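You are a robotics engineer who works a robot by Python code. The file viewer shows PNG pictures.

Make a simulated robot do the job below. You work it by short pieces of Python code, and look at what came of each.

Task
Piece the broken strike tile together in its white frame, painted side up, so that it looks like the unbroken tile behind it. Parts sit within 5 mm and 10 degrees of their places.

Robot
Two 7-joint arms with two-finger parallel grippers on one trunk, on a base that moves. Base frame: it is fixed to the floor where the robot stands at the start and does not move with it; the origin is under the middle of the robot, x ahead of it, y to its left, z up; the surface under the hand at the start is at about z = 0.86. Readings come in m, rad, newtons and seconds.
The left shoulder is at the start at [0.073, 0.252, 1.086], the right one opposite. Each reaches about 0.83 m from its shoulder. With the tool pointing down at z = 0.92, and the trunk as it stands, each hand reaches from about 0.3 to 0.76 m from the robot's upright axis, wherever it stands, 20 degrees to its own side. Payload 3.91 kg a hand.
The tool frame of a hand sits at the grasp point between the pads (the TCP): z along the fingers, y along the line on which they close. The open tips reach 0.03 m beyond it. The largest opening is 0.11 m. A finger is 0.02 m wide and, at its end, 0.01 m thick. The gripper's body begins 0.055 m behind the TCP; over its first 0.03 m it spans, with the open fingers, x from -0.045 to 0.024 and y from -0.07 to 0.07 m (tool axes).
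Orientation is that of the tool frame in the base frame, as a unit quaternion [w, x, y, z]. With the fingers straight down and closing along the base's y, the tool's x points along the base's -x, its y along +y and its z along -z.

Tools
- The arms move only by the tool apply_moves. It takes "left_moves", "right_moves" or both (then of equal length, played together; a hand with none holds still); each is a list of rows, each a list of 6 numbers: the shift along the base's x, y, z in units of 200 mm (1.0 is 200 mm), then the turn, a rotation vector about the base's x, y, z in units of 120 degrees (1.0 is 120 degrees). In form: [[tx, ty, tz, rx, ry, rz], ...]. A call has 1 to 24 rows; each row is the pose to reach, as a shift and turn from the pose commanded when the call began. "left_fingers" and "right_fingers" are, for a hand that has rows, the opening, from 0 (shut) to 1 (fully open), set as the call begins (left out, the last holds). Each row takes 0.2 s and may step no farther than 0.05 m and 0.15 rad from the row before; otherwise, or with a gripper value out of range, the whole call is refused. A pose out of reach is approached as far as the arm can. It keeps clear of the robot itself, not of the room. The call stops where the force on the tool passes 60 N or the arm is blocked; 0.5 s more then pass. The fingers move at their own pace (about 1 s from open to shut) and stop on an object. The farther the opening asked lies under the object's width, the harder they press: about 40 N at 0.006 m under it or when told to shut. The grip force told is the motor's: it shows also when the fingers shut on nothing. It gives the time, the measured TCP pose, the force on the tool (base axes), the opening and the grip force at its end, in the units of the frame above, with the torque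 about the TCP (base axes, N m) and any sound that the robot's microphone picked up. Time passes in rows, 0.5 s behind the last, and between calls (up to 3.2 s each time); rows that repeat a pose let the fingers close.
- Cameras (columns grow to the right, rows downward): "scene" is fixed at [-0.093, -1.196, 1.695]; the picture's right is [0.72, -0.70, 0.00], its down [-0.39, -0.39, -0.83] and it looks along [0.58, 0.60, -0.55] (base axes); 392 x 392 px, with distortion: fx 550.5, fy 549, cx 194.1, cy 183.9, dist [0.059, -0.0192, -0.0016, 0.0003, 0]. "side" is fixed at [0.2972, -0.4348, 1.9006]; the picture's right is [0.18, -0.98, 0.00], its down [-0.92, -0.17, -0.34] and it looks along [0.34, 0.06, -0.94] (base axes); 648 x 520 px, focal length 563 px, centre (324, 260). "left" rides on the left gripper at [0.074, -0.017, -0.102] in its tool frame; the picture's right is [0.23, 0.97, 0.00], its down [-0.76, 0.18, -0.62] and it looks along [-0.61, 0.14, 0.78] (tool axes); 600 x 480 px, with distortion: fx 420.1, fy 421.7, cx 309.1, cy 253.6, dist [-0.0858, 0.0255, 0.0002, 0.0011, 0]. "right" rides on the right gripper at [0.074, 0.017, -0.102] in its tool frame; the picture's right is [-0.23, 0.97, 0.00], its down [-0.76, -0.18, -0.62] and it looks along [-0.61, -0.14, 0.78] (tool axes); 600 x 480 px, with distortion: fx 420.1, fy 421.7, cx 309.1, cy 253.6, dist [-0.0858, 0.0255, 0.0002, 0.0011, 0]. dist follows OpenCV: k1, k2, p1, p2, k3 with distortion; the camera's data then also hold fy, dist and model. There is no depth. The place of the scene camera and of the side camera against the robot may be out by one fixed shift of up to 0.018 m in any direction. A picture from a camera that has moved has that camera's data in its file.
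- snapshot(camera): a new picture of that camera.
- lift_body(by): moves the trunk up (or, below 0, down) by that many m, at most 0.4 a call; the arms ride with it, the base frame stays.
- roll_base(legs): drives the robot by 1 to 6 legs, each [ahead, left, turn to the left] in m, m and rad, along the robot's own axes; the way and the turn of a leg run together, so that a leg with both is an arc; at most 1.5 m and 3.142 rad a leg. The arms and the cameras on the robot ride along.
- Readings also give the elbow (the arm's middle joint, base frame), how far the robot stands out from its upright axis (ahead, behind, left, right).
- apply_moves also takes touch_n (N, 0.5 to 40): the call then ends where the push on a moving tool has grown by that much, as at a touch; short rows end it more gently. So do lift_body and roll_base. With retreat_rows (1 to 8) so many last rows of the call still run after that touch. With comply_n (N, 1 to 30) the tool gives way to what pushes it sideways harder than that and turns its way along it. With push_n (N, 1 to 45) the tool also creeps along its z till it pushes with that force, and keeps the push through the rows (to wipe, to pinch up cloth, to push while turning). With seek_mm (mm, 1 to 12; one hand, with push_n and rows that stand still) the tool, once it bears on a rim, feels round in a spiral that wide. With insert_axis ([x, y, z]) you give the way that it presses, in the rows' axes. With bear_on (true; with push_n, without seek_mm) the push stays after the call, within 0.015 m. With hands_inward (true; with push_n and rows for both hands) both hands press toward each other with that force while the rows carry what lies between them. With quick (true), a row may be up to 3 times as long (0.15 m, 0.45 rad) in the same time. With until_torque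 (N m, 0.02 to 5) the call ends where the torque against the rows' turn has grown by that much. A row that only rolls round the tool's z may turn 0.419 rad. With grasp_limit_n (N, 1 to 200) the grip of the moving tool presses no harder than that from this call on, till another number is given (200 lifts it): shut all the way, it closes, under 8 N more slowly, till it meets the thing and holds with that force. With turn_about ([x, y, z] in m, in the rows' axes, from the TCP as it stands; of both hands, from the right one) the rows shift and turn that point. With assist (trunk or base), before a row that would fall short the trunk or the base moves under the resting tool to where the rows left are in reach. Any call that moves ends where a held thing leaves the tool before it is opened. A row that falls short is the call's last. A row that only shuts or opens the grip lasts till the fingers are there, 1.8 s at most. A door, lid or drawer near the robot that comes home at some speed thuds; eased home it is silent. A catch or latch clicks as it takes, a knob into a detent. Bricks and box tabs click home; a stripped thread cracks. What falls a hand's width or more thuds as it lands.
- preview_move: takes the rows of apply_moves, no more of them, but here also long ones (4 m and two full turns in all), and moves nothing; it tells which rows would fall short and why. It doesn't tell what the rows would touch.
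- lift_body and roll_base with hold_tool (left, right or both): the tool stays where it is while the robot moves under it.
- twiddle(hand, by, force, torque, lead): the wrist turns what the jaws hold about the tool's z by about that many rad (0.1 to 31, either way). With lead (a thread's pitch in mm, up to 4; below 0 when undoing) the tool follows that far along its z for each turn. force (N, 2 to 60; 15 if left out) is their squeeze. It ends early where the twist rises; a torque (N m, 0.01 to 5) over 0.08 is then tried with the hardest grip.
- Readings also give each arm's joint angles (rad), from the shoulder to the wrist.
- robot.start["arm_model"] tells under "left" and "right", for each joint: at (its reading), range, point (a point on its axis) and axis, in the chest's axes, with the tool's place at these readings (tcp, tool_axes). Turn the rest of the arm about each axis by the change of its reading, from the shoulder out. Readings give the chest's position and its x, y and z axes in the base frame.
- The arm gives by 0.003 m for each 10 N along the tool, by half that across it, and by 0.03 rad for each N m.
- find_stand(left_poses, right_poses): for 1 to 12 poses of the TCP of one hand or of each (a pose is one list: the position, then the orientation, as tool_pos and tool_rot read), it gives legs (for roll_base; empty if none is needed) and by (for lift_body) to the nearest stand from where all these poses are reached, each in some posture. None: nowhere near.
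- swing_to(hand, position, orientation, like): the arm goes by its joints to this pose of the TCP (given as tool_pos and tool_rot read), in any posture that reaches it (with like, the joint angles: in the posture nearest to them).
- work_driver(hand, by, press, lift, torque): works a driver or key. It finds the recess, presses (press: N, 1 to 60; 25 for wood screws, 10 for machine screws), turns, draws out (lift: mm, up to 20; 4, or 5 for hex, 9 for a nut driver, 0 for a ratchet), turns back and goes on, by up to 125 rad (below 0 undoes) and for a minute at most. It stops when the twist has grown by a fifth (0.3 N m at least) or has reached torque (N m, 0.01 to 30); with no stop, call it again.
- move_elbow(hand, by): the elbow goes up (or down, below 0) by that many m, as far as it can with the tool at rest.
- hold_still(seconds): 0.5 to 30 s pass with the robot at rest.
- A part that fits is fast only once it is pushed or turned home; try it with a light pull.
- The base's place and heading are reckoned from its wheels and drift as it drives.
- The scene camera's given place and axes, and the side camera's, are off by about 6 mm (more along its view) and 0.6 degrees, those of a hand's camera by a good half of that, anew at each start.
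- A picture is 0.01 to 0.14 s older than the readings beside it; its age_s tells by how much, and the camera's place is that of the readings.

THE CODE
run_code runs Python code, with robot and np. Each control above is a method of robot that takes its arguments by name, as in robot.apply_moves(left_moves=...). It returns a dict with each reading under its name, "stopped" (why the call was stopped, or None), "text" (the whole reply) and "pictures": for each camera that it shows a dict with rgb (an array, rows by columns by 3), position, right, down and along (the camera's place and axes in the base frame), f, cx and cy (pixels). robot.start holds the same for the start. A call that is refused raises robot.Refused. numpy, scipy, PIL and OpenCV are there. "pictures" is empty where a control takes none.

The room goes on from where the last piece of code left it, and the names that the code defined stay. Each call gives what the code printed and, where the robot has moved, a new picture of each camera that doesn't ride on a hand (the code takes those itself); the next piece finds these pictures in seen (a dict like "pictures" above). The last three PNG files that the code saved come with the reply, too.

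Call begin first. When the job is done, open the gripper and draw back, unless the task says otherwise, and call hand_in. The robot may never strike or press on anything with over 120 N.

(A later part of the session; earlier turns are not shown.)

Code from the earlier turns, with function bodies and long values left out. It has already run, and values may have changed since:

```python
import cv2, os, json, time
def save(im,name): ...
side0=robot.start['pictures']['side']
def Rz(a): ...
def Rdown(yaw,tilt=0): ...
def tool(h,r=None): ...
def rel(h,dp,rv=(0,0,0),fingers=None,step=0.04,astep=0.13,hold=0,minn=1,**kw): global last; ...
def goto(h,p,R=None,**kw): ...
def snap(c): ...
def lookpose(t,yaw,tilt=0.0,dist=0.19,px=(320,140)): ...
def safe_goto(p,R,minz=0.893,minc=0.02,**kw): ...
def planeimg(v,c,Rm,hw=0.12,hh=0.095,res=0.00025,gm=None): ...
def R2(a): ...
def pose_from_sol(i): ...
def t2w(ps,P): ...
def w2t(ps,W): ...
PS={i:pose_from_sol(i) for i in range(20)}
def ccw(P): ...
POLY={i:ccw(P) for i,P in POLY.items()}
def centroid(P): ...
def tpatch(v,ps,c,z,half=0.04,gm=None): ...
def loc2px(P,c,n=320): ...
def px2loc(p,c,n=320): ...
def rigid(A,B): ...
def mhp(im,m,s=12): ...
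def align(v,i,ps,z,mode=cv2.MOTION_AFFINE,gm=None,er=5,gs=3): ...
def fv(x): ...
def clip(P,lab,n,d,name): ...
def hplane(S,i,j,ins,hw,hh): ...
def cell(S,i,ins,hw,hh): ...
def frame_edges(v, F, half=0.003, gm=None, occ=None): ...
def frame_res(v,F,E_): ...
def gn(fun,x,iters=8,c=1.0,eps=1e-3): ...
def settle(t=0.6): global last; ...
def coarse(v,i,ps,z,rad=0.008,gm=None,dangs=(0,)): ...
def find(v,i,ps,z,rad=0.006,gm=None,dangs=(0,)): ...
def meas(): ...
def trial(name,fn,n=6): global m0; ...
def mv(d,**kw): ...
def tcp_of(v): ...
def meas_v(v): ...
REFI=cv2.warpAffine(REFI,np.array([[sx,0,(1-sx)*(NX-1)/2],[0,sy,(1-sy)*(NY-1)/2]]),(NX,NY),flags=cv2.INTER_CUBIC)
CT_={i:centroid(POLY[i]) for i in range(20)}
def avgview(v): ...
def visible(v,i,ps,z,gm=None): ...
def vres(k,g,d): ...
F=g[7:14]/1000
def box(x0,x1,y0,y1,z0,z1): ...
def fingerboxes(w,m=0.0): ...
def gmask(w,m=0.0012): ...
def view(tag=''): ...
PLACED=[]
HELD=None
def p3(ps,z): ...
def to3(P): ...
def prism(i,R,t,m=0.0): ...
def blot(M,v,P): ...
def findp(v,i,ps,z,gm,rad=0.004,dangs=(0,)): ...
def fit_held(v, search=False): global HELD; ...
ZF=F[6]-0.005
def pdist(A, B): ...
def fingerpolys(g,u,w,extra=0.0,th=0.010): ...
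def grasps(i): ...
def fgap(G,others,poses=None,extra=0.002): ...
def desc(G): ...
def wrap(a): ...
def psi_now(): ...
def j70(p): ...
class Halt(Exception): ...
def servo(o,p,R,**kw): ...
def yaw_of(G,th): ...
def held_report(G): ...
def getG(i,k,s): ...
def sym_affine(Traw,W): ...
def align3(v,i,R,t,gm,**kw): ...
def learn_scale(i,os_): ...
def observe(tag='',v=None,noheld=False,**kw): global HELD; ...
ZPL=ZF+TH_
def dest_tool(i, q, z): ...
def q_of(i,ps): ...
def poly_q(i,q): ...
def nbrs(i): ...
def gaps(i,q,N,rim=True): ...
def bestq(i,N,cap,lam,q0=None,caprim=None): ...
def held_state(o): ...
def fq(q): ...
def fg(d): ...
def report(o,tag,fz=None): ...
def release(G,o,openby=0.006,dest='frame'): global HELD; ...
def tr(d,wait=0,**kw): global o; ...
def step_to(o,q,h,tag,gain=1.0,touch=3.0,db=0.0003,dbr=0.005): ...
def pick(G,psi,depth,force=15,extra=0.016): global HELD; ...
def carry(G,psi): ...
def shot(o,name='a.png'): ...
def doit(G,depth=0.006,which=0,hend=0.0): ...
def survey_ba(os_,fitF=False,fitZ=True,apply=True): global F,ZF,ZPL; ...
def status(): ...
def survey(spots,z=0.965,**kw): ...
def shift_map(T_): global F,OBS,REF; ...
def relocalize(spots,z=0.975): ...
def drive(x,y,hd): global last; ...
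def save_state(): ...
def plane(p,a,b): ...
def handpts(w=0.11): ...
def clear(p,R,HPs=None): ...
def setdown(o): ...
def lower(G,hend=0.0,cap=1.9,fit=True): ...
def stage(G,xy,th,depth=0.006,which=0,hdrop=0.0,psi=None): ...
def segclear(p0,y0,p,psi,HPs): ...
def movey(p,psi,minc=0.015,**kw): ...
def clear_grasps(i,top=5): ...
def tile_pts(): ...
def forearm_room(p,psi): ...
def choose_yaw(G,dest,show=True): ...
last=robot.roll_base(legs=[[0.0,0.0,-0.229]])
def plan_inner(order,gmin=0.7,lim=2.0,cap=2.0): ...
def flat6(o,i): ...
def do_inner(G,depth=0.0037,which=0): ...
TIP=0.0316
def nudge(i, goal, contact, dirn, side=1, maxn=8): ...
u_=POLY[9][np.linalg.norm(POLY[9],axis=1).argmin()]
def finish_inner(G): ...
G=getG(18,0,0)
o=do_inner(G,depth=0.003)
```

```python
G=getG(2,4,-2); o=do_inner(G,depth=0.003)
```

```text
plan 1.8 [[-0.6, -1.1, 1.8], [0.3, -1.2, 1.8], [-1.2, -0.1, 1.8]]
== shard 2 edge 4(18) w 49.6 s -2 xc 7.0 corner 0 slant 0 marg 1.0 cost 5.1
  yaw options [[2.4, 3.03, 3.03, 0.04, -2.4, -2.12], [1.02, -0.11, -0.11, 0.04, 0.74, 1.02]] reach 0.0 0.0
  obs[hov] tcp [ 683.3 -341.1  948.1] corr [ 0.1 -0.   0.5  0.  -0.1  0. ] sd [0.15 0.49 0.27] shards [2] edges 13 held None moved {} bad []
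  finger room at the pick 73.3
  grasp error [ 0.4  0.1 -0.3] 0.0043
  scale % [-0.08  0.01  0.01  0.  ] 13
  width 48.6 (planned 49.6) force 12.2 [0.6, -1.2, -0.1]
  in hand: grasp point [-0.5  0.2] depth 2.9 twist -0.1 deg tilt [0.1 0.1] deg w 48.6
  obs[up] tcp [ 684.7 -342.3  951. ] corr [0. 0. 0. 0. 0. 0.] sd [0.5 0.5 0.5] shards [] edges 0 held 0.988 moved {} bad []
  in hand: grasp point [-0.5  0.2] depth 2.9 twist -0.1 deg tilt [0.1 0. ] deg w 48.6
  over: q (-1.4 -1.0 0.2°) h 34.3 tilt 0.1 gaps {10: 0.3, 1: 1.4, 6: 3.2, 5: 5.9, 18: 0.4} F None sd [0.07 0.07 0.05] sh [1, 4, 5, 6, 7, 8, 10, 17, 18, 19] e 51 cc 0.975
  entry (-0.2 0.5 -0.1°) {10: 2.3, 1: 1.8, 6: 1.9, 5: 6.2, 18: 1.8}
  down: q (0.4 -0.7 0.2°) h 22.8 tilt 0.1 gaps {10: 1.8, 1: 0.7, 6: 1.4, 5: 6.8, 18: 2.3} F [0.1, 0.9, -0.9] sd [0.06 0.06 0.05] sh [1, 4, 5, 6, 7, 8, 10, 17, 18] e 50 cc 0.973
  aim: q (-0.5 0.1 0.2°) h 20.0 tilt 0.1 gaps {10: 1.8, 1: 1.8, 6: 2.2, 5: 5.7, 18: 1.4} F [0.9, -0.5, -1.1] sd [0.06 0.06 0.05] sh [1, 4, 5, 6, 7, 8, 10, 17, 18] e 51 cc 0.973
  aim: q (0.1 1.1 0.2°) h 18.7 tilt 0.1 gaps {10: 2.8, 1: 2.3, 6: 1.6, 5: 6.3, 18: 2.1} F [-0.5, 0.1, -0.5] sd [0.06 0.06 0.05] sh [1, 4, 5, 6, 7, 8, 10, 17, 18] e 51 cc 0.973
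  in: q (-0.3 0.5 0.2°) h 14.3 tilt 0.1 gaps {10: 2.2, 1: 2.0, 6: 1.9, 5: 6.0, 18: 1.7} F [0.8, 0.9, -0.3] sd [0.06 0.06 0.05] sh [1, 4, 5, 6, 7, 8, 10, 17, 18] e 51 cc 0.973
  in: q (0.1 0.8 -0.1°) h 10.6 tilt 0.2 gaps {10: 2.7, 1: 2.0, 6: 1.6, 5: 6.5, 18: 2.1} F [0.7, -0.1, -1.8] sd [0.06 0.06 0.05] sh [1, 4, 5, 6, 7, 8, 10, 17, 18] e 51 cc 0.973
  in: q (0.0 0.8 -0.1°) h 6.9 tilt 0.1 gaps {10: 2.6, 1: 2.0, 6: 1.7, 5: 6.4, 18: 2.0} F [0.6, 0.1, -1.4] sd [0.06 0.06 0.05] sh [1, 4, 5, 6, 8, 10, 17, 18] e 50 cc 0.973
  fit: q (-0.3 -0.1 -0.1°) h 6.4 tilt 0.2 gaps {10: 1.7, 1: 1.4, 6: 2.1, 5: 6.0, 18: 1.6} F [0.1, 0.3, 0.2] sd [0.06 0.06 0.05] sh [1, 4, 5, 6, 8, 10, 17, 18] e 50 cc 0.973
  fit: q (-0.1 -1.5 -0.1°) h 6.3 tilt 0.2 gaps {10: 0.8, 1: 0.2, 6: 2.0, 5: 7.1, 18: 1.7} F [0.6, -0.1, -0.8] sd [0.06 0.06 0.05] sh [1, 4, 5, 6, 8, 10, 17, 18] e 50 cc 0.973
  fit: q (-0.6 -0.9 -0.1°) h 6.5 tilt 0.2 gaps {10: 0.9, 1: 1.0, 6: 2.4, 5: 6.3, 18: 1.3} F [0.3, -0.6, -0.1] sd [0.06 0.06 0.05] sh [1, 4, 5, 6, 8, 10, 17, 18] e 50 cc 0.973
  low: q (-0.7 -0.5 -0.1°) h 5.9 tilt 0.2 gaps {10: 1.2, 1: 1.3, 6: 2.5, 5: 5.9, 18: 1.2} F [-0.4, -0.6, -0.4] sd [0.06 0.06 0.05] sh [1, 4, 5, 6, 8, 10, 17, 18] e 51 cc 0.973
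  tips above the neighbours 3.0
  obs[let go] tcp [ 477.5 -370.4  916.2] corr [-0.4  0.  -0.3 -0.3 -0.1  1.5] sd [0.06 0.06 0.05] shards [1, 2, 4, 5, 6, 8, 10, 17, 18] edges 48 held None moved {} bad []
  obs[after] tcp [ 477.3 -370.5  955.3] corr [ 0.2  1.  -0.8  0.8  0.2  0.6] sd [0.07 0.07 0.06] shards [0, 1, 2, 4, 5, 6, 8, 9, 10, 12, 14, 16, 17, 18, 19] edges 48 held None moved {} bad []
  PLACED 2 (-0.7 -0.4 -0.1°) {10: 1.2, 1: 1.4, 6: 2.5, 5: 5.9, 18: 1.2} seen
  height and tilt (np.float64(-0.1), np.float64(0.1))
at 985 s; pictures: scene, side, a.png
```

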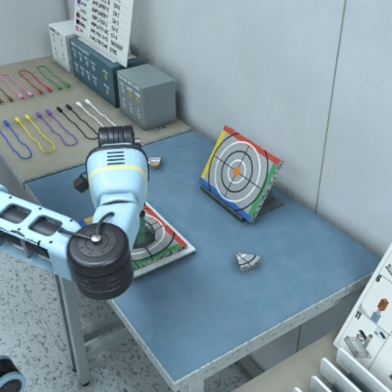

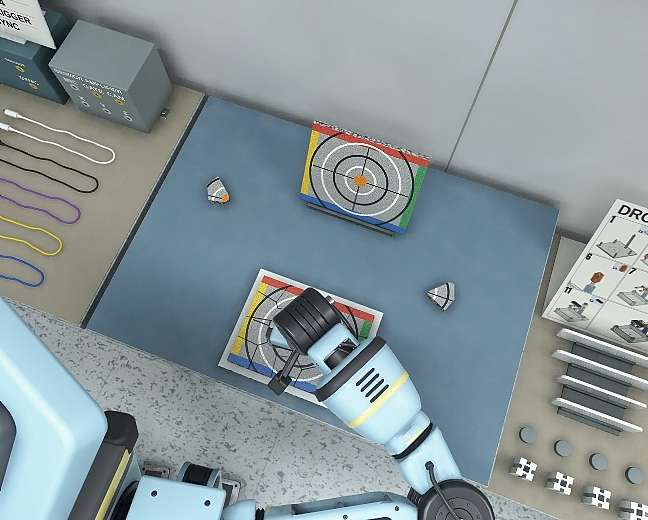

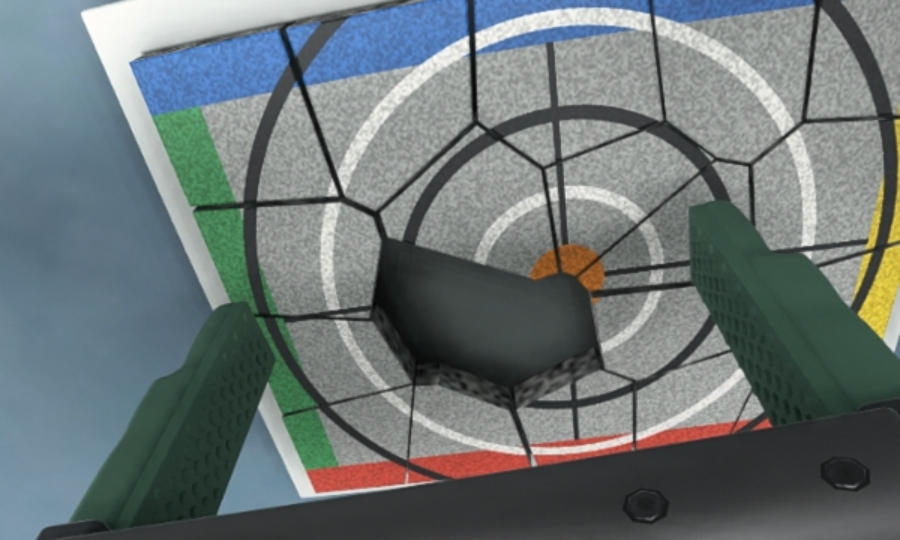

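```python
for od in ([13,3],[3,13]):
    r=plan_inner(od,gmin=0.75,lim=1.3,cap=2.2); print(od,r[1],r[2].round(1).tolist())
od=max(([13,3],[3,13]),key=lambda od:plan_inner(od,gmin=0.75,lim=1.3,cap=2.2)[0]); INNER=[9,5,18,2]+od; print(INNER)
GG={13:getG(13,4,0),3:getG(3,6,0)}
G=GG[od[0]]; o=do_inner(G,depth=0.003)
```

```text
[13, 3] 1.4889102422583027 [[-0.1, -1.1, -0.7, 0.3, 1.7], [-1.3, -0.0, 0.8, 0.3, 1.5]]
[3, 13] 1.4889102422583032 [[-1.3, 0.2, 0.8, 0.3, 1.5], [-1.3, -0.4, -0.6, 0.2, 1.6]]
[9, 5, 18, 2, 13, 3]
plan 1.4889102422583025 [[-0.1, -1.1, 1.7], [-0.7, -0.8, 1.5]]
== shard 13 edge 4(2) w 50.6 s 0 xc -0.7 corner 0 slant 0 marg 9.3 cost 0.2
  yaw options [[3.03, -2.22, -2.23, 0.05, 2.22, 3.03], [0.92, 0.92, 0.92, 0.08, -0.92, -0.11]] reach 0.0 0.0
  obs[hov] tcp [ 642.4 -596.3  948.7] corr [-0.2 -1.  -0.8 -0.3 -0.1  0.2] sd [0.15 0.28 0.27] shards [13] edges 23 held None moved {13: [-0.1, 0.4, -0.1]} bad []
  finger room at the pick 86.9
  grasp error [-0.   0.   0.2] 0.0047
  scale % [-0.19  0.03  0.03 -0.17] 10
  width 49.9 (planned 50.6) force 12.3 [0.4, 0.5, -0.3]
  in hand: grasp point [0.1 0.3] depth 3.3 twist -0.2 deg tilt [ 0.1 -0.2] deg w 49.9
  obs[up] tcp [ 639.7 -596.9  950.6] corr [ 0.3  0.1  0.   0.  -0.  -0.2] sd [0.15 0.34 0.39] shards [] edges 23 held 0.992 moved {} bad []
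  in hand: grasp point [0.1 0.3] depth 3.3 twist -0.2 deg tilt [ 0.1 -0.2] deg w 49.9
  over: q (-0.9 -0.1 -0.3°) h 37.8 tilt 0.6 gaps {14: 2.7, 0: 1.9, 6: 2.5, 19: 2.2, 2: 1.2} F None sd [0.07 0.06 0.05] sh [0, 1, 2, 6, 9, 10, 12, 14, 17, 18] e 86 cc 0.989
  entry (-0.8 0.3 -0.1°) {14: 2.4, 0: 1.8, 6: 2.5, 19: 1.8, 2: 1.7}
  down: q (-0.4 -0.6 -0.3°) h 20.6 tilt 0.2 gaps {14: 2.7, 0: 1.6, 6: 1.9, 19: 2.5, 2: 1.1} F [-0.6, -1.0, -0.7] sd [0.06 0.05 0.05] sh [0, 1, 2, 6, 10, 12, 14, 17, 18] e 68 cc 0.989
  aim: q (-1.2 0.1 -0.3°) h 20.6 tilt 0.2 gaps {14: 2.7, 0: 2.2, 6: 2.8, 19: 2.0, 2: 1.3} F [0.5, 0.3, -0.8] sd [0.06 0.05 0.05] sh [0, 1, 2, 6, 10, 12, 14, 17, 18] e 66 cc 0.989
  aim: q (-0.6 0.9 -0.3°) h 18.4 tilt 0.1 gaps {14: 1.9, 0: 1.4, 6: 2.6, 19: 1.1, 2: 2.3} F [0.4, -0.3, -0.3] sd [0.06 0.05 0.05] sh [0, 1, 2, 6, 10, 12, 14, 17, 18] e 66 cc 0.989
  aim: q (-1.3 0.1 -0.2°) h 17.4 tilt 0.2 gaps {14: 2.9, 0: 2.4, 6: 3.0, 19: 2.1, 2: 1.2} F [0.5, 0.2, -0.6] sd [0.06 0.05 0.05] sh [0, 1, 2, 6, 10, 12, 14, 17, 18] e 64 cc 0.989
  in: q (-1.1 0.1 -0.3°) h 13.2 tilt 0.2 gaps {14: 2.7, 0: 2.1, 6: 2.8, 19: 1.9, 2: 1.4} F [-0.1, 0.7, -0.7] sd [0.06 0.05 0.05] sh [0, 1, 2, 6, 10, 12, 14, 17, 18] e 61 cc 0.989
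  in: q (-0.9 0.4 -0.3°) h 9.2 tilt 0.2 gaps {14: 2.4, 0: 1.9, 6: 2.7, 19: 1.7, 2: 1.7} F [-0.4, -0.1, -0.3] sd [0.06 0.05 0.05] sh [0, 1, 2, 6, 10, 12, 14, 17, 18] e 58 cc 0.989
  in: q (-1.4 -0.3 -0.3°) h 6.6 tilt 0.2 gaps {14: 3.1, 0: 2.5, 6: 2.9, 19: 2.4, 2: 0.9} F [-0.8, -0.1, 0.0] sd [0.06 0.05 0.05] sh [0, 1, 2, 6, 10, 14, 17, 18] e 60 cc 0.989
  fit: q (-0.7 -0.8 -0.3°) h 7.0 tilt 0.2 gaps {14: 3.1, 0: 2.0, 6: 2.1, 19: 2.9, 2: 0.7} F [0.0, 0.7, -0.9] sd [0.06 0.05 0.05] sh [0, 1, 2, 6, 10, 12, 14, 17, 18] e 59 cc 0.989
  fit: q (-0.6 -0.9 -0.3°) h 7.2 tilt 0.2 gaps {14: 3.1, 0: 1.9, 6: 2.0, 19: 2.9, 2: 0.7} F [-0.2, 0.3, -0.6] sd [0.06 0.05 0.05] sh [0, 1, 2, 6, 10, 12, 14, 17, 18] e 59 cc 0.989
  fit: q (-0.0 -0.1 -0.3°) h 6.0 tilt 0.2 gaps {14: 2.1, 0: 1.1, 6: 1.8, 19: 2.0, 2: 1.7} F [0.1, -0.1, -0.4] sd [0.06 0.05 0.05] sh [0, 1, 2, 6, 10, 14, 17, 18] e 59 cc 0.989
  fit: q (0.7 -0.6 -0.3°) h 6.7 tilt 0.2 gaps {14: 2.1, 0: 0.5, 6: 0.8, 19: 2.5, 2: 1.5} F [0.5, -0.3, -0.5] sd [0.06 0.05 0.05] sh [0, 1, 2, 6, 10, 14, 17, 18] e 59 cc 0.989
  low: q (0.2 -1.4 -0.3°) h 5.3 tilt 0.2 gaps {14: 2.9, 0: 1.2, 6: 1.0, 19: 3.3, 2: 0.7} F [0.1, 0.2, 0.5] sd [0.06 0.05 0.05] sh [0, 1, 2, 6, 10, 14, 17, 18] e 59 cc 0.988
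  tips above the neighbours 2.0
  obs[let go] tcp [ 508.3 -393.1  915.6] corr [ 0.4  0.1 -0.4 -0.4  0.2 -0.5] sd [0.06 0.05 0.05] shards [0, 1, 2, 6, 10, 13, 14, 17] edges 58 held None moved {13: [0.4, 0.5, 0.1]} bad []
  obs[after] tcp [ 508.1 -393.1  955.2] corr [ 0.6 -0.2 -0.4  0.9  0.3 -0.5] sd [0.07 0.07 0.06] shards [0, 1, 2, 5, 6, 9, 10, 12, 13, 14, 18, 19] edges 115 held None moved {} bad []
  PLACED 13 (-0.3 -1.1 -0.2°) {14: 3.0, 0: 1.7, 6: 1.6, 19: 3.0, 2: 0.7} seen
  height and tilt (np.float64(0.5), np.float64(0.1))
at 1012 s; pictures: scene, side, a.png
```

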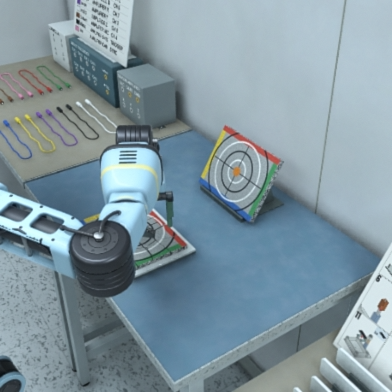

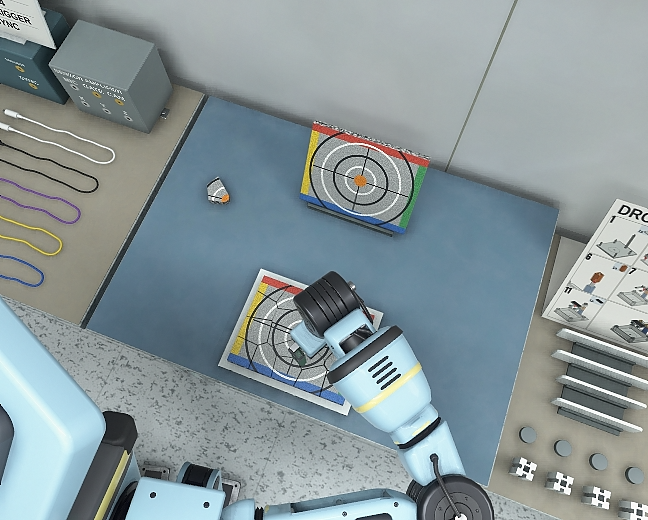

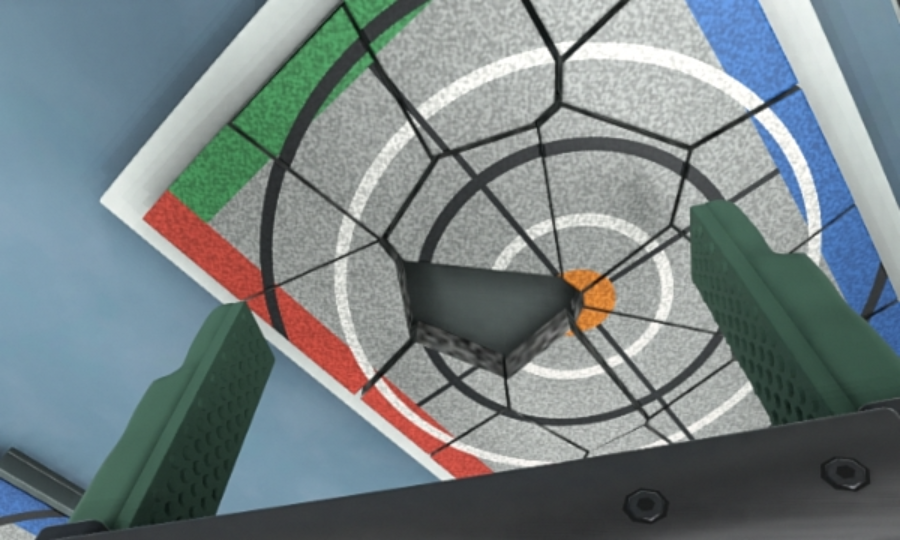

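```python
os_=survey([((0.01,0.02),2.9),((0.01,0.02),1.4),((0.01,0.02),-0.2),((0.01,0.02),-1.5)],z=0.965,fitZ=False)
q=bestq(3,nbrs(3),1.9,0.03,q0=np.zeros(3)); print(fq(q),fg(gaps(3,q,nbrs(3))))
G=GG[3]; o=do_inner(G,depth=0.003); save_state()
```

```text
survey: dZ,dF [ 0.  0.  0.  0. -0.] sd [0. 0. 0. 0. 0.] med res 0.13
   11 (-0.8 -0.6 -0.2°) {17: 1.6, 8: 1.1, 'L': 0.0, 'B': 0.2}
   17 (-0.3 -0.7 -0.0°) {11: 1.6, 8: 1.5, 10: 0.8, 5: 1.0, 18: 0.7, 'B': 0.2}
   8 (-0.7 -0.5 0.1°) {11: 1.1, 17: 1.5, 7: 1.6, 9: 1.1, 5: 1.5, 'L': 0.2}
   15 (-0.5 0.5 -0.2°) {7: 1.4, 16: 0.8, 'L': 0.3, 'T': 0.4}
   7 (-0.5 0.1 0.0°) {8: 1.6, 15: 1.4, 16: 1.2, 9: 0.2, 5: 4.7, 'L': 0.4}
   10 (-0.5 -0.7 -0.0°) {17: 0.8, 1: 1.5, 18: 1.1, 2: 1.2, 'B': 0.2}
   4 (0.7 -0.7 0.2°) {1: 1.9, 6: 1.7, 'R': 0.1, 'B': 0.2}
   14 (0.7 0.7 0.0°) {0: 1.1, 19: 0.8, 13: 3.0, 'R': 0.2, 'T': 0.2}
   16 (-0.7 0.6 0.0°) {15: 0.8, 7: 1.2, 12: 1.4, 9: 0.7, 'T': 0.3}
   0 (-0.0 0.4 -0.3°) {14: 1.1, 6: 1.2, 19: 1.6, 13: 1.7, 'R': 0.8}
   1 (-0.0 -0.7 0.2°) {10: 1.5, 4: 1.9, 6: 2.2, 2: 1.4, 'B': 0.1}
   6 (0.7 0.1 -0.2°) {4: 1.7, 0: 1.2, 1: 2.2, 2: 2.4, 13: 1.6, 'R': 0.1}
   19 (1.0 0.6 0.1°) {14: 0.8, 0: 1.6, 12: 2.4, 13: 3.0, 'T': 0.2}
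   12 (-0.3 0.2 0.2°) {16: 1.4, 19: 2.4, 9: 1.1, 'T': 0.6}
   9 (-1.3 0.5 1.1°) {8: 1.1, 7: 0.2, 16: 0.7, 12: 1.1, 5: 1.9}
   5 (-0.3 -0.8 0.0°) {17: 1.0, 8: 1.5, 7: 4.7, 9: 1.9, 18: 0.9, 2: 5.9}
   18 (-0.7 -0.8 0.0°) {17: 0.7, 10: 1.1, 5: 0.9, 2: 1.2}
   2 (-0.6 -0.5 -0.1°) {10: 1.2, 1: 1.4, 6: 2.4, 5: 5.9, 18: 1.2, 13: 0.7}
   13 (-0.3 -1.1 -0.2°) {14: 3.0, 0: 1.7, 6: 1.6, 19: 3.0, 2: 0.7}
(0.1 0.1 -0.1°) {19: 2.1, 12: 1.3, 9: 2.0, 5: 1.9, 18: 2.2, 2: 1.6, 13: 1.6}
plan 1.4430335255572617 [[-1.2, -0.1, 1.4]]
== shard 3 edge 6(19) w 55.5 s 0 xc -1.1 corner 0 slant 0 marg 7.7 cost 0.4
  yaw options [[1.83, 2.47, 0.79, 0.08, -1.83, 0.08], [3.06, -0.67, 3.93, 0.08, 1.32, -3.06]] reach 0.0001 0.0
  obs[hov] tcp [ 771.7 -123.1  950.6] corr [ 0.  -0.   0.6  0.  -0.  -0. ] sd [0.5  0.5  0.27] shards [3] edges 0 held None moved {3: [-1.3, 0.1, 0.0]} bad []
  finger room at the pick 154.6
  grasp error [ 0.8 -0.6 -0.2] 0.0105
  scale % [-0.34  0.04  0.04 -0.46] 9
  width 54.5 (planned 55.5) force 12.1 [0.1, -0.6, 0.2]
  in hand: grasp point [0.9 0.3] depth 3.2 twist -0.3 deg tilt [-0.1  0.1] deg w 54.5
  obs[up] tcp [ 770.4 -124.   950.7] corr [0. 0. 0. 0. 0. 0.] sd [0.5 0.5 0.5] shards [] edges 0 held 0.978 moved {} bad []
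  in hand: grasp point [0.9 0.3] depth 3.2 twist -0.3 deg tilt [-0.1  0.1] deg w 54.5
  over: q (-2.9 0.7 0.0°) h 33.2 tilt 0.4 gaps {19: 3.2, 12: -0.4, 9: -0.9, 5: -0.2, 18: 1.3, 2: 2.8, 13: 4.1} F None sd [0.06 0.06 0.05] sh [0, 2, 8, 10, 11, 13, 14, 16, 17, 18, 19] e 71 cc 0.987
  entry (0.0 0.1 -0.1°) {19: 2.1, 12: 1.3, 9: 2.0, 5: 1.8, 18: 2.2, 2: 1.6, 13: 1.6}
  down: q (0.2 0.8 0.1°) h 23.8 tilt 0.3 gaps {19: 1.4, 12: 0.8, 9: 2.3, 5: 2.5, 18: 2.9, 2: 2.1, 13: 2.0} F [-0.4, -0.6, -1.5] sd [0.06 0.06 0.05] sh [0, 2, 8, 10, 13, 14, 16, 17, 18, 19] e 64 cc 0.986
  aim: q (-0.1 -0.1 -0.4°) h 19.9 tilt 0.2 gaps {19: 2.2, 12: 1.3, 9: 1.8, 5: 1.6, 18: 2.0, 2: 1.5, 13: 1.6} F [-0.4, -0.4, -0.4] sd [0.06 0.05 0.05] sh [0, 2, 8, 9, 10, 12, 13, 14, 16, 17, 18, 19] e 59 cc 0.986
  aim: q (0.8 -0.8 0.1°) h 18.7 tilt 0.5 gaps {19: 2.3, 12: 2.5, 9: 2.7, 5: 2.0, 18: 1.9, 2: 0.5, 13: 0.5} F [-0.3, -0.1, -1.2] sd [0.06 0.05 0.05] sh [0, 2, 8, 9, 10, 12, 13, 14, 16, 17, 18, 19] e 59 cc 0.986
  aim: q (0.7 0.2 -0.0°) h 16.7 tilt 0.3 gaps {19: 1.6, 12: 1.5, 9: 2.7, 5: 2.5, 18: 2.7, 2: 1.6, 13: 1.3} F [0.3, -1.0, -0.3] sd [0.06 0.05 0.05] sh [0, 2, 8, 9, 10, 12, 13, 14, 16, 17, 18, 19] e 56 cc 0.986
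  in: q (-0.5 0.1 -0.1°) h 13.0 tilt 0.3 gaps {19: 2.3, 12: 1.1, 9: 1.5, 5: 1.5, 18: 2.0, 2: 1.7, 13: 2.1} F [-0.2, 0.0, -0.5] sd [0.05 0.05 0.05] sh [0, 2, 8, 9, 10, 12, 13, 14, 16, 17, 18, 19] e 48 cc 0.986
  in: q (0.3 0.5 -0.0°) h 9.2 tilt 0.3 gaps {19: 1.6, 12: 0.9, 9: 2.3, 5: 2.3, 18: 2.7, 2: 1.9, 13: 1.8} F [0.7, -0.2, -1.4] sd [0.05 0.05 0.05] sh [0, 2, 8, 9, 10, 12, 13, 14, 17, 18, 19] e 46 cc 0.986
  in: q (0.1 0.6 -0.0°) h 6.6 tilt 0.3 gaps {19: 1.6, 12: 0.8, 9: 2.1, 5: 2.2, 18: 2.7, 2: 2.1, 13: 2.0} F [0.6, -0.8, 0.1] sd [0.05 0.05 0.05] sh [0, 2, 8, 9, 10, 12, 13, 14, 17, 18, 19] e 42 cc 0.986
  low: q (0.1 0.6 -0.0°) h 5.4 tilt 0.3 gaps {19: 1.6, 12: 0.8, 9: 2.1, 5: 2.2, 18: 2.7, 2: 2.1, 13: 2.0} F [-0.9, -0.1, 0.0] sd [0.06 0.05 0.05] sh [0, 2, 8, 10, 12, 13, 14, 17, 18, 19] e 41 cc 0.986
  tips above the neighbours 2.2
  obs[let go] tcp [ 529.2 -363.9  915.6] corr [-0.6  0.2  0.1  0.3  0.  -0.6] sd [0.05 0.05 0.04] shards [0, 2, 3, 8, 9, 10, 12, 13, 14, 17, 18, 19] edges 43 held None moved {3: [-0.9, -0.5, -0.6]} bad []
  obs[after] tcp [ 529.3 -363.3  954.7] corr [-0.2  0.9 -0.6  0.9  0.5 -0.2] sd [0.07 0.06 0.06] shards [0, 2, 3, 5, 7, 9, 10, 12, 13, 14, 16, 17, 18, 19] edges 97 held None moved {} bad [(15, 0.98)]
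  PLACED 3 (0.8 -0.2 -0.6°) {19: 1.8, 12: 1.6, 9: 2.4, 5: 2.2, 18: 2.4, 2: 1.3, 13: 0.9} seen
  height and tilt (np.float64(0.2), np.float64(0.1))
at 1058 s; pictures: scene, side, a.png
```

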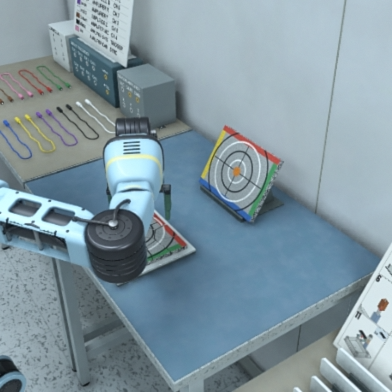

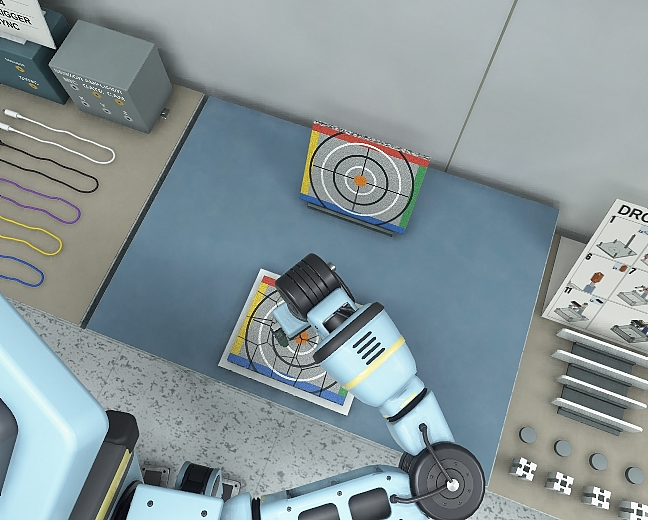

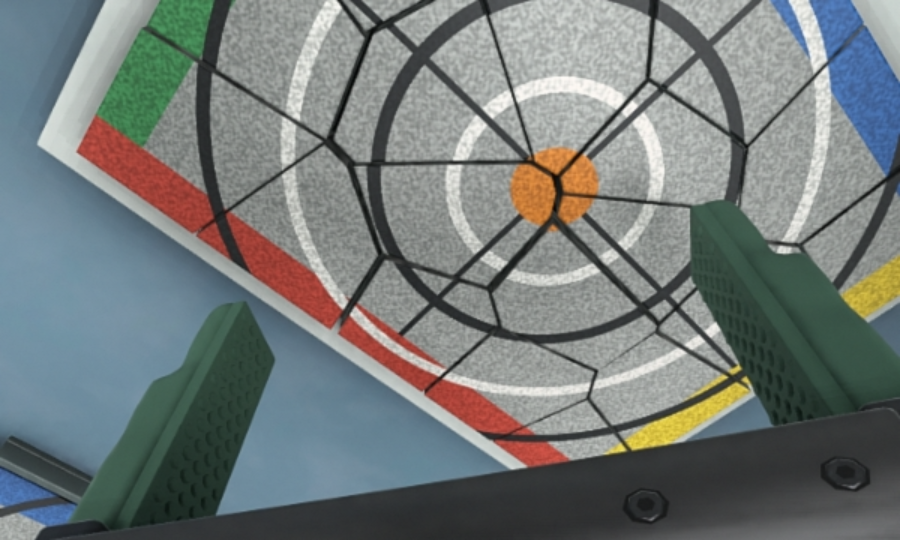

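```python
import io,contextlib
with contextlib.redirect_stdout(io.StringIO()):
    os_=survey([((-0.06,-0.03),1.4),((-0.06,0.04),1.4),((-0.05,0.04),-0.2),((0.06,0.04),-0.2),((0.06,-0.03),-0.2),((-0.05,-0.04),-0.2),((0.06,0.0),1.4),((0.0,0.0),-0.2)],z=0.975,fitF=True)
worst=np.zeros(4)
for i in range(20):
    q=q_of(i,PS[i]); fl=np.array([flat6(o,i) for o in os_ if i in o['ms'] and o['ms'][i]['vis']>0.8],float)
    row=np.array([np.hypot(*q[:2])*1000,abs(np.rad2deg(q[2])),np.median(fl[:,0]),np.median(fl[:,1])]); worst=np.maximum(worst,np.abs(row))
    print(i,'off %.1f mm, turn %.1f deg, height %+.1f mm, tilt %.1f deg'%tuple(row),len(fl),'views')
print('worst',worst.round(1))
p,R=lookpose(np.r_[F[:2],ZPL],0.0,0.2,0.35,(320,130)); ok=safe_goto(p,R,hold=2); v=view('top')
im,m=planeimg(v,np.r_[F[:2],ZPL],Rz(F[2]),0.13,0.105); save(np.hstack([im,cv2.copyMakeBorder(REFI,40,40,40,40,cv2.BORDER_REPLICATE)]),'a.png')
goto('right',[0.42,-0.45,1.08],Rdown(0)); goto('right',[0.36,-0.66,1.08],Rdown(0),fingers=1.0); settle(3)
print(last['text'])
s1=snap('side'); d=np.abs(cv2.GaussianBlur(s1['rgb'],(0,0),1).astype(int)-cv2.GaussianBlur(side0['rgb'],(0,0),1)).max(2)
save(np.hstack([cv2.resize(s1['rgb'],None,fx=1.5,fy=1.5,interpolation=cv2.INTER_CUBIC),cv2.resize(np.repeat(np.clip(d*3,0,255).astype(np.uint8)[...,None],3,2),None,fx=1.5,fy=1.5)]),'b.png')
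```

```text
0 off 0.4 mm, turn 0.3 deg, height +0.4 mm, tilt 0.2 deg 4 views
1 off 0.6 mm, turn 0.2 deg, height +0.2 mm, tilt 0.1 deg 3 views
2 off 0.8 mm, turn 0.1 deg, height -0.1 mm, tilt 0.1 deg 5 views
3 off 0.7 mm, turn 0.6 deg, height +0.5 mm, tilt 0.1 deg 6 views
4 off 0.9 mm, turn 0.2 deg, height -0.2 mm, tilt 0.2 deg 4 views
5 off 0.8 mm, turn 0.0 deg, height +0.0 mm, tilt 0.2 deg 6 views
6 off 0.7 mm, turn 0.2 deg, height +0.1 mm, tilt 0.1 deg 4 views
7 off 0.5 mm, turn 0.0 deg, height +0.2 mm, tilt 0.2 deg 4 views
8 off 0.8 mm, turn 0.0 deg, height +0.1 mm, tilt 0.2 deg 4 views
9 off 1.4 mm, turn 1.1 deg, height +0.1 mm, tilt 0.1 deg 7 views
10 off 0.9 mm, turn 0.0 deg, height -0.1 mm, tilt 0.1 deg 1 views
11 off 1.0 mm, turn 0.1 deg, height +0.6 mm, tilt 0.3 deg 2 views
12 off 0.4 mm, turn 0.1 deg, height +0.2 mm, tilt 0.1 deg 6 views
13 off 1.1 mm, turn 0.2 deg, height +0.7 mm, tilt 0.1 deg 5 views
14 off 1.0 mm, turn 0.0 deg, height +0.6 mm, tilt 0.2 deg 3 views
15 off 0.8 mm, turn 0.3 deg, height +0.4 mm, tilt 0.2 deg 3 views
16 off 1.0 mm, turn 0.0 deg, height +0.6 mm, tilt 0.1 deg 5 views
17 off 0.7 mm, turn 0.1 deg, height +0.4 mm, tilt 0.2 deg 3 views
18 off 1.1 mm, turn 0.0 deg, height +0.2 mm, tilt 0.3 deg 5 views
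19 off 1.2 mm, turn 0.0 deg, height +0.1 mm, tilt 0.2 deg 4 views
worst [1.4 1.1 0.7 0.3]
goto short right [0.0111 0.0148 0.0027] 0.025998535481832605
goto short right [0.071  0.2248 0.0027] 0.025998535481832605
t: 1080.9
left_tool_pos: [0.4013, 0.3401, 1.0789]
left_tool_rot: [0.003, -0.006, 1.0, -0.001]
left_ft_force: [-0.7, -0.1, -0.3]
left_mean force: [-0.14, 0.03, -0.16]
left_moment: [0.0, -0.03, -0.02]
left_gripper_width: 0.1101
left_gripper_force: 0.2
left_joint angles: [2.471, 1.471, -1.351, 2.365, 2.058, -1.951, 0.993]
left_elbow: [0.2255, 0.5575, 1.1411]
right_tool_pos: [0.4311, -0.4352, 1.0827]
right_tool_rot: [-0.016, 0.001, 1.0, 0.0]
right_ft_force: [-0.2, -1.1, 0.3]
right_mean force: [0.09, -0.01, 0.01]
right_moment: [0.0, 0.0, 0.02]
right_gripper_width: 0.1102
right_gripper_force: 0.1
right_joint angles: [2.55, 1.532, -1.48, 2.196, 1.963, -2.026, 0.768]
right_elbow: [0.2195, -0.607, 1.1311]
trunk travel left (down, up): [-0.375, 0.139]
robot x, y, heading: [0.1038, -0.0192, 0.008]
stands out: [0.388, 0.299, 0.649, 0.651]
chest position: [0.1589, -0.0213, 1.1203]
chest axes: [[0.875, 0.0096, -0.484], [-0.011, 0.9999, 0.0], [0.484, 0.0053, 0.8751]]
at 1081 s; pictures: scene, side, b.png
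```

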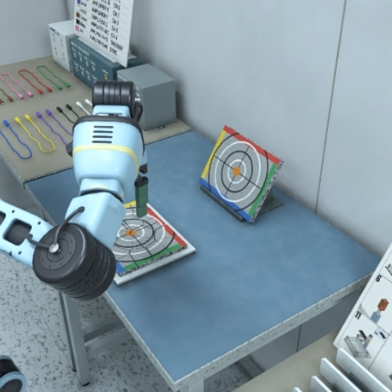

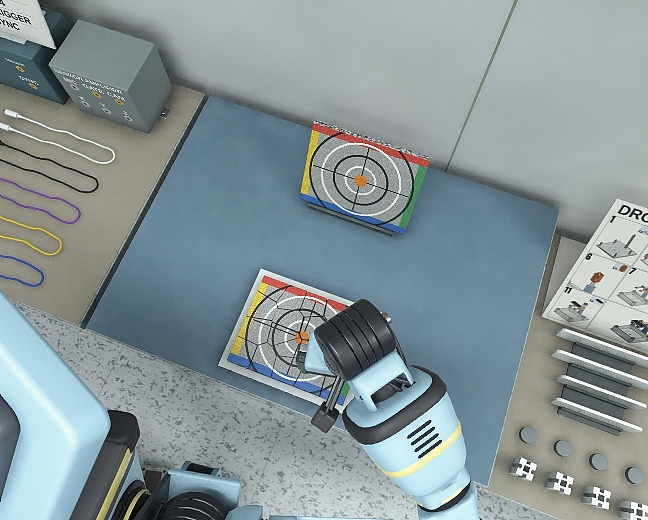

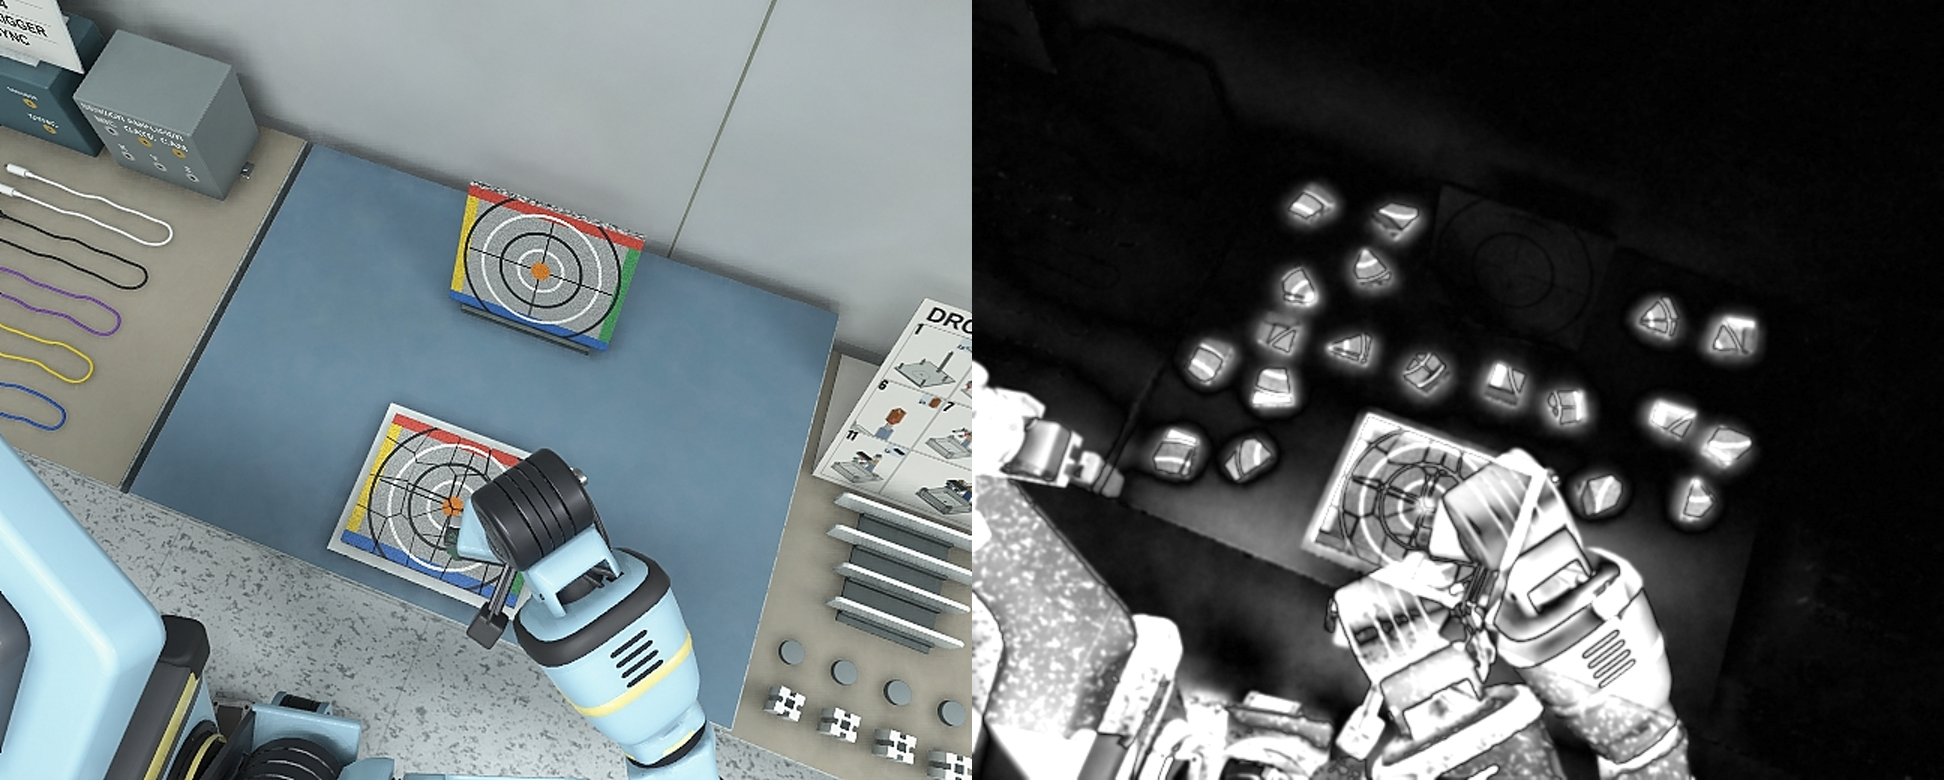

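```python
tp,tR=tool('right')
for p_,R_ in ((tp+[0.02,0,-0.01],Rdown(0,-0.35)),(np.array([0.50,-0.58,1.05]),Rdown(-0.3,-0.35)),(np.array([0.44,-0.72,1.05]),Rdown(-0.6,-0.4))):
    print(safe_goto(p_,R_))
settle(2); print(last['right_tool_pos'],last['right_gripper_width'],last['right_ft_force'])
save(np.hstack([im,cv2.copyMakeBorder(REFI,40,40,40,40,cv2.BORDER_REPLICATE)]),'compare.png')
s1=snap('side'); save(cv2.resize(s1['rgb'][100:430,190:460],None,fx=3,fy=3,interpolation=cv2.INTER_CUBIC),'final.png')
```

```text
True
True
True
[0.4396, -0.7189, 1.051] 0.1102 [-0.3, -0.4, 0.0]
at 1087 s; pictures: scene, side, final.png
```

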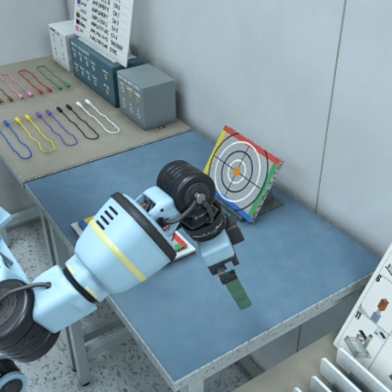

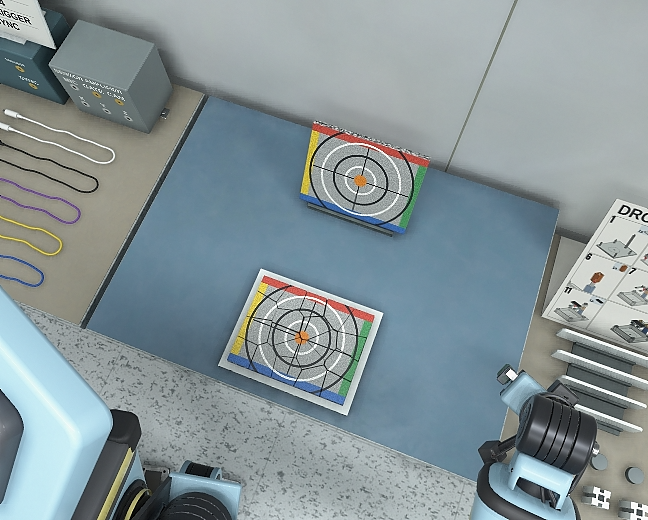

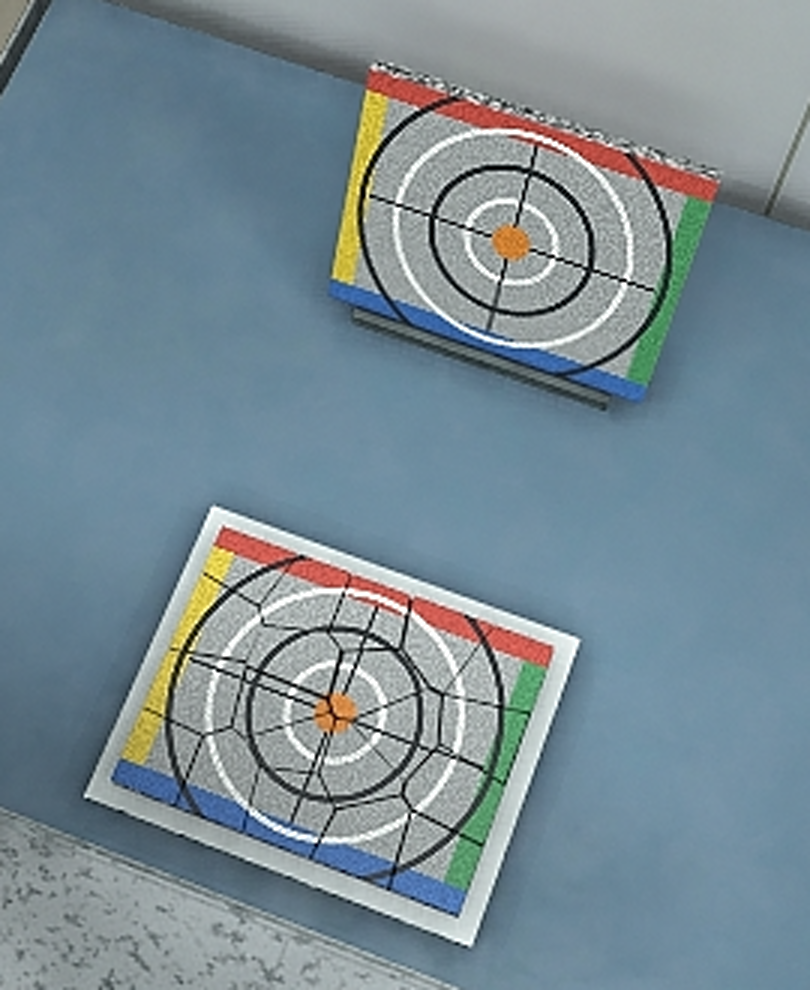

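Request:
hand_in()

```text
Handed in.
```

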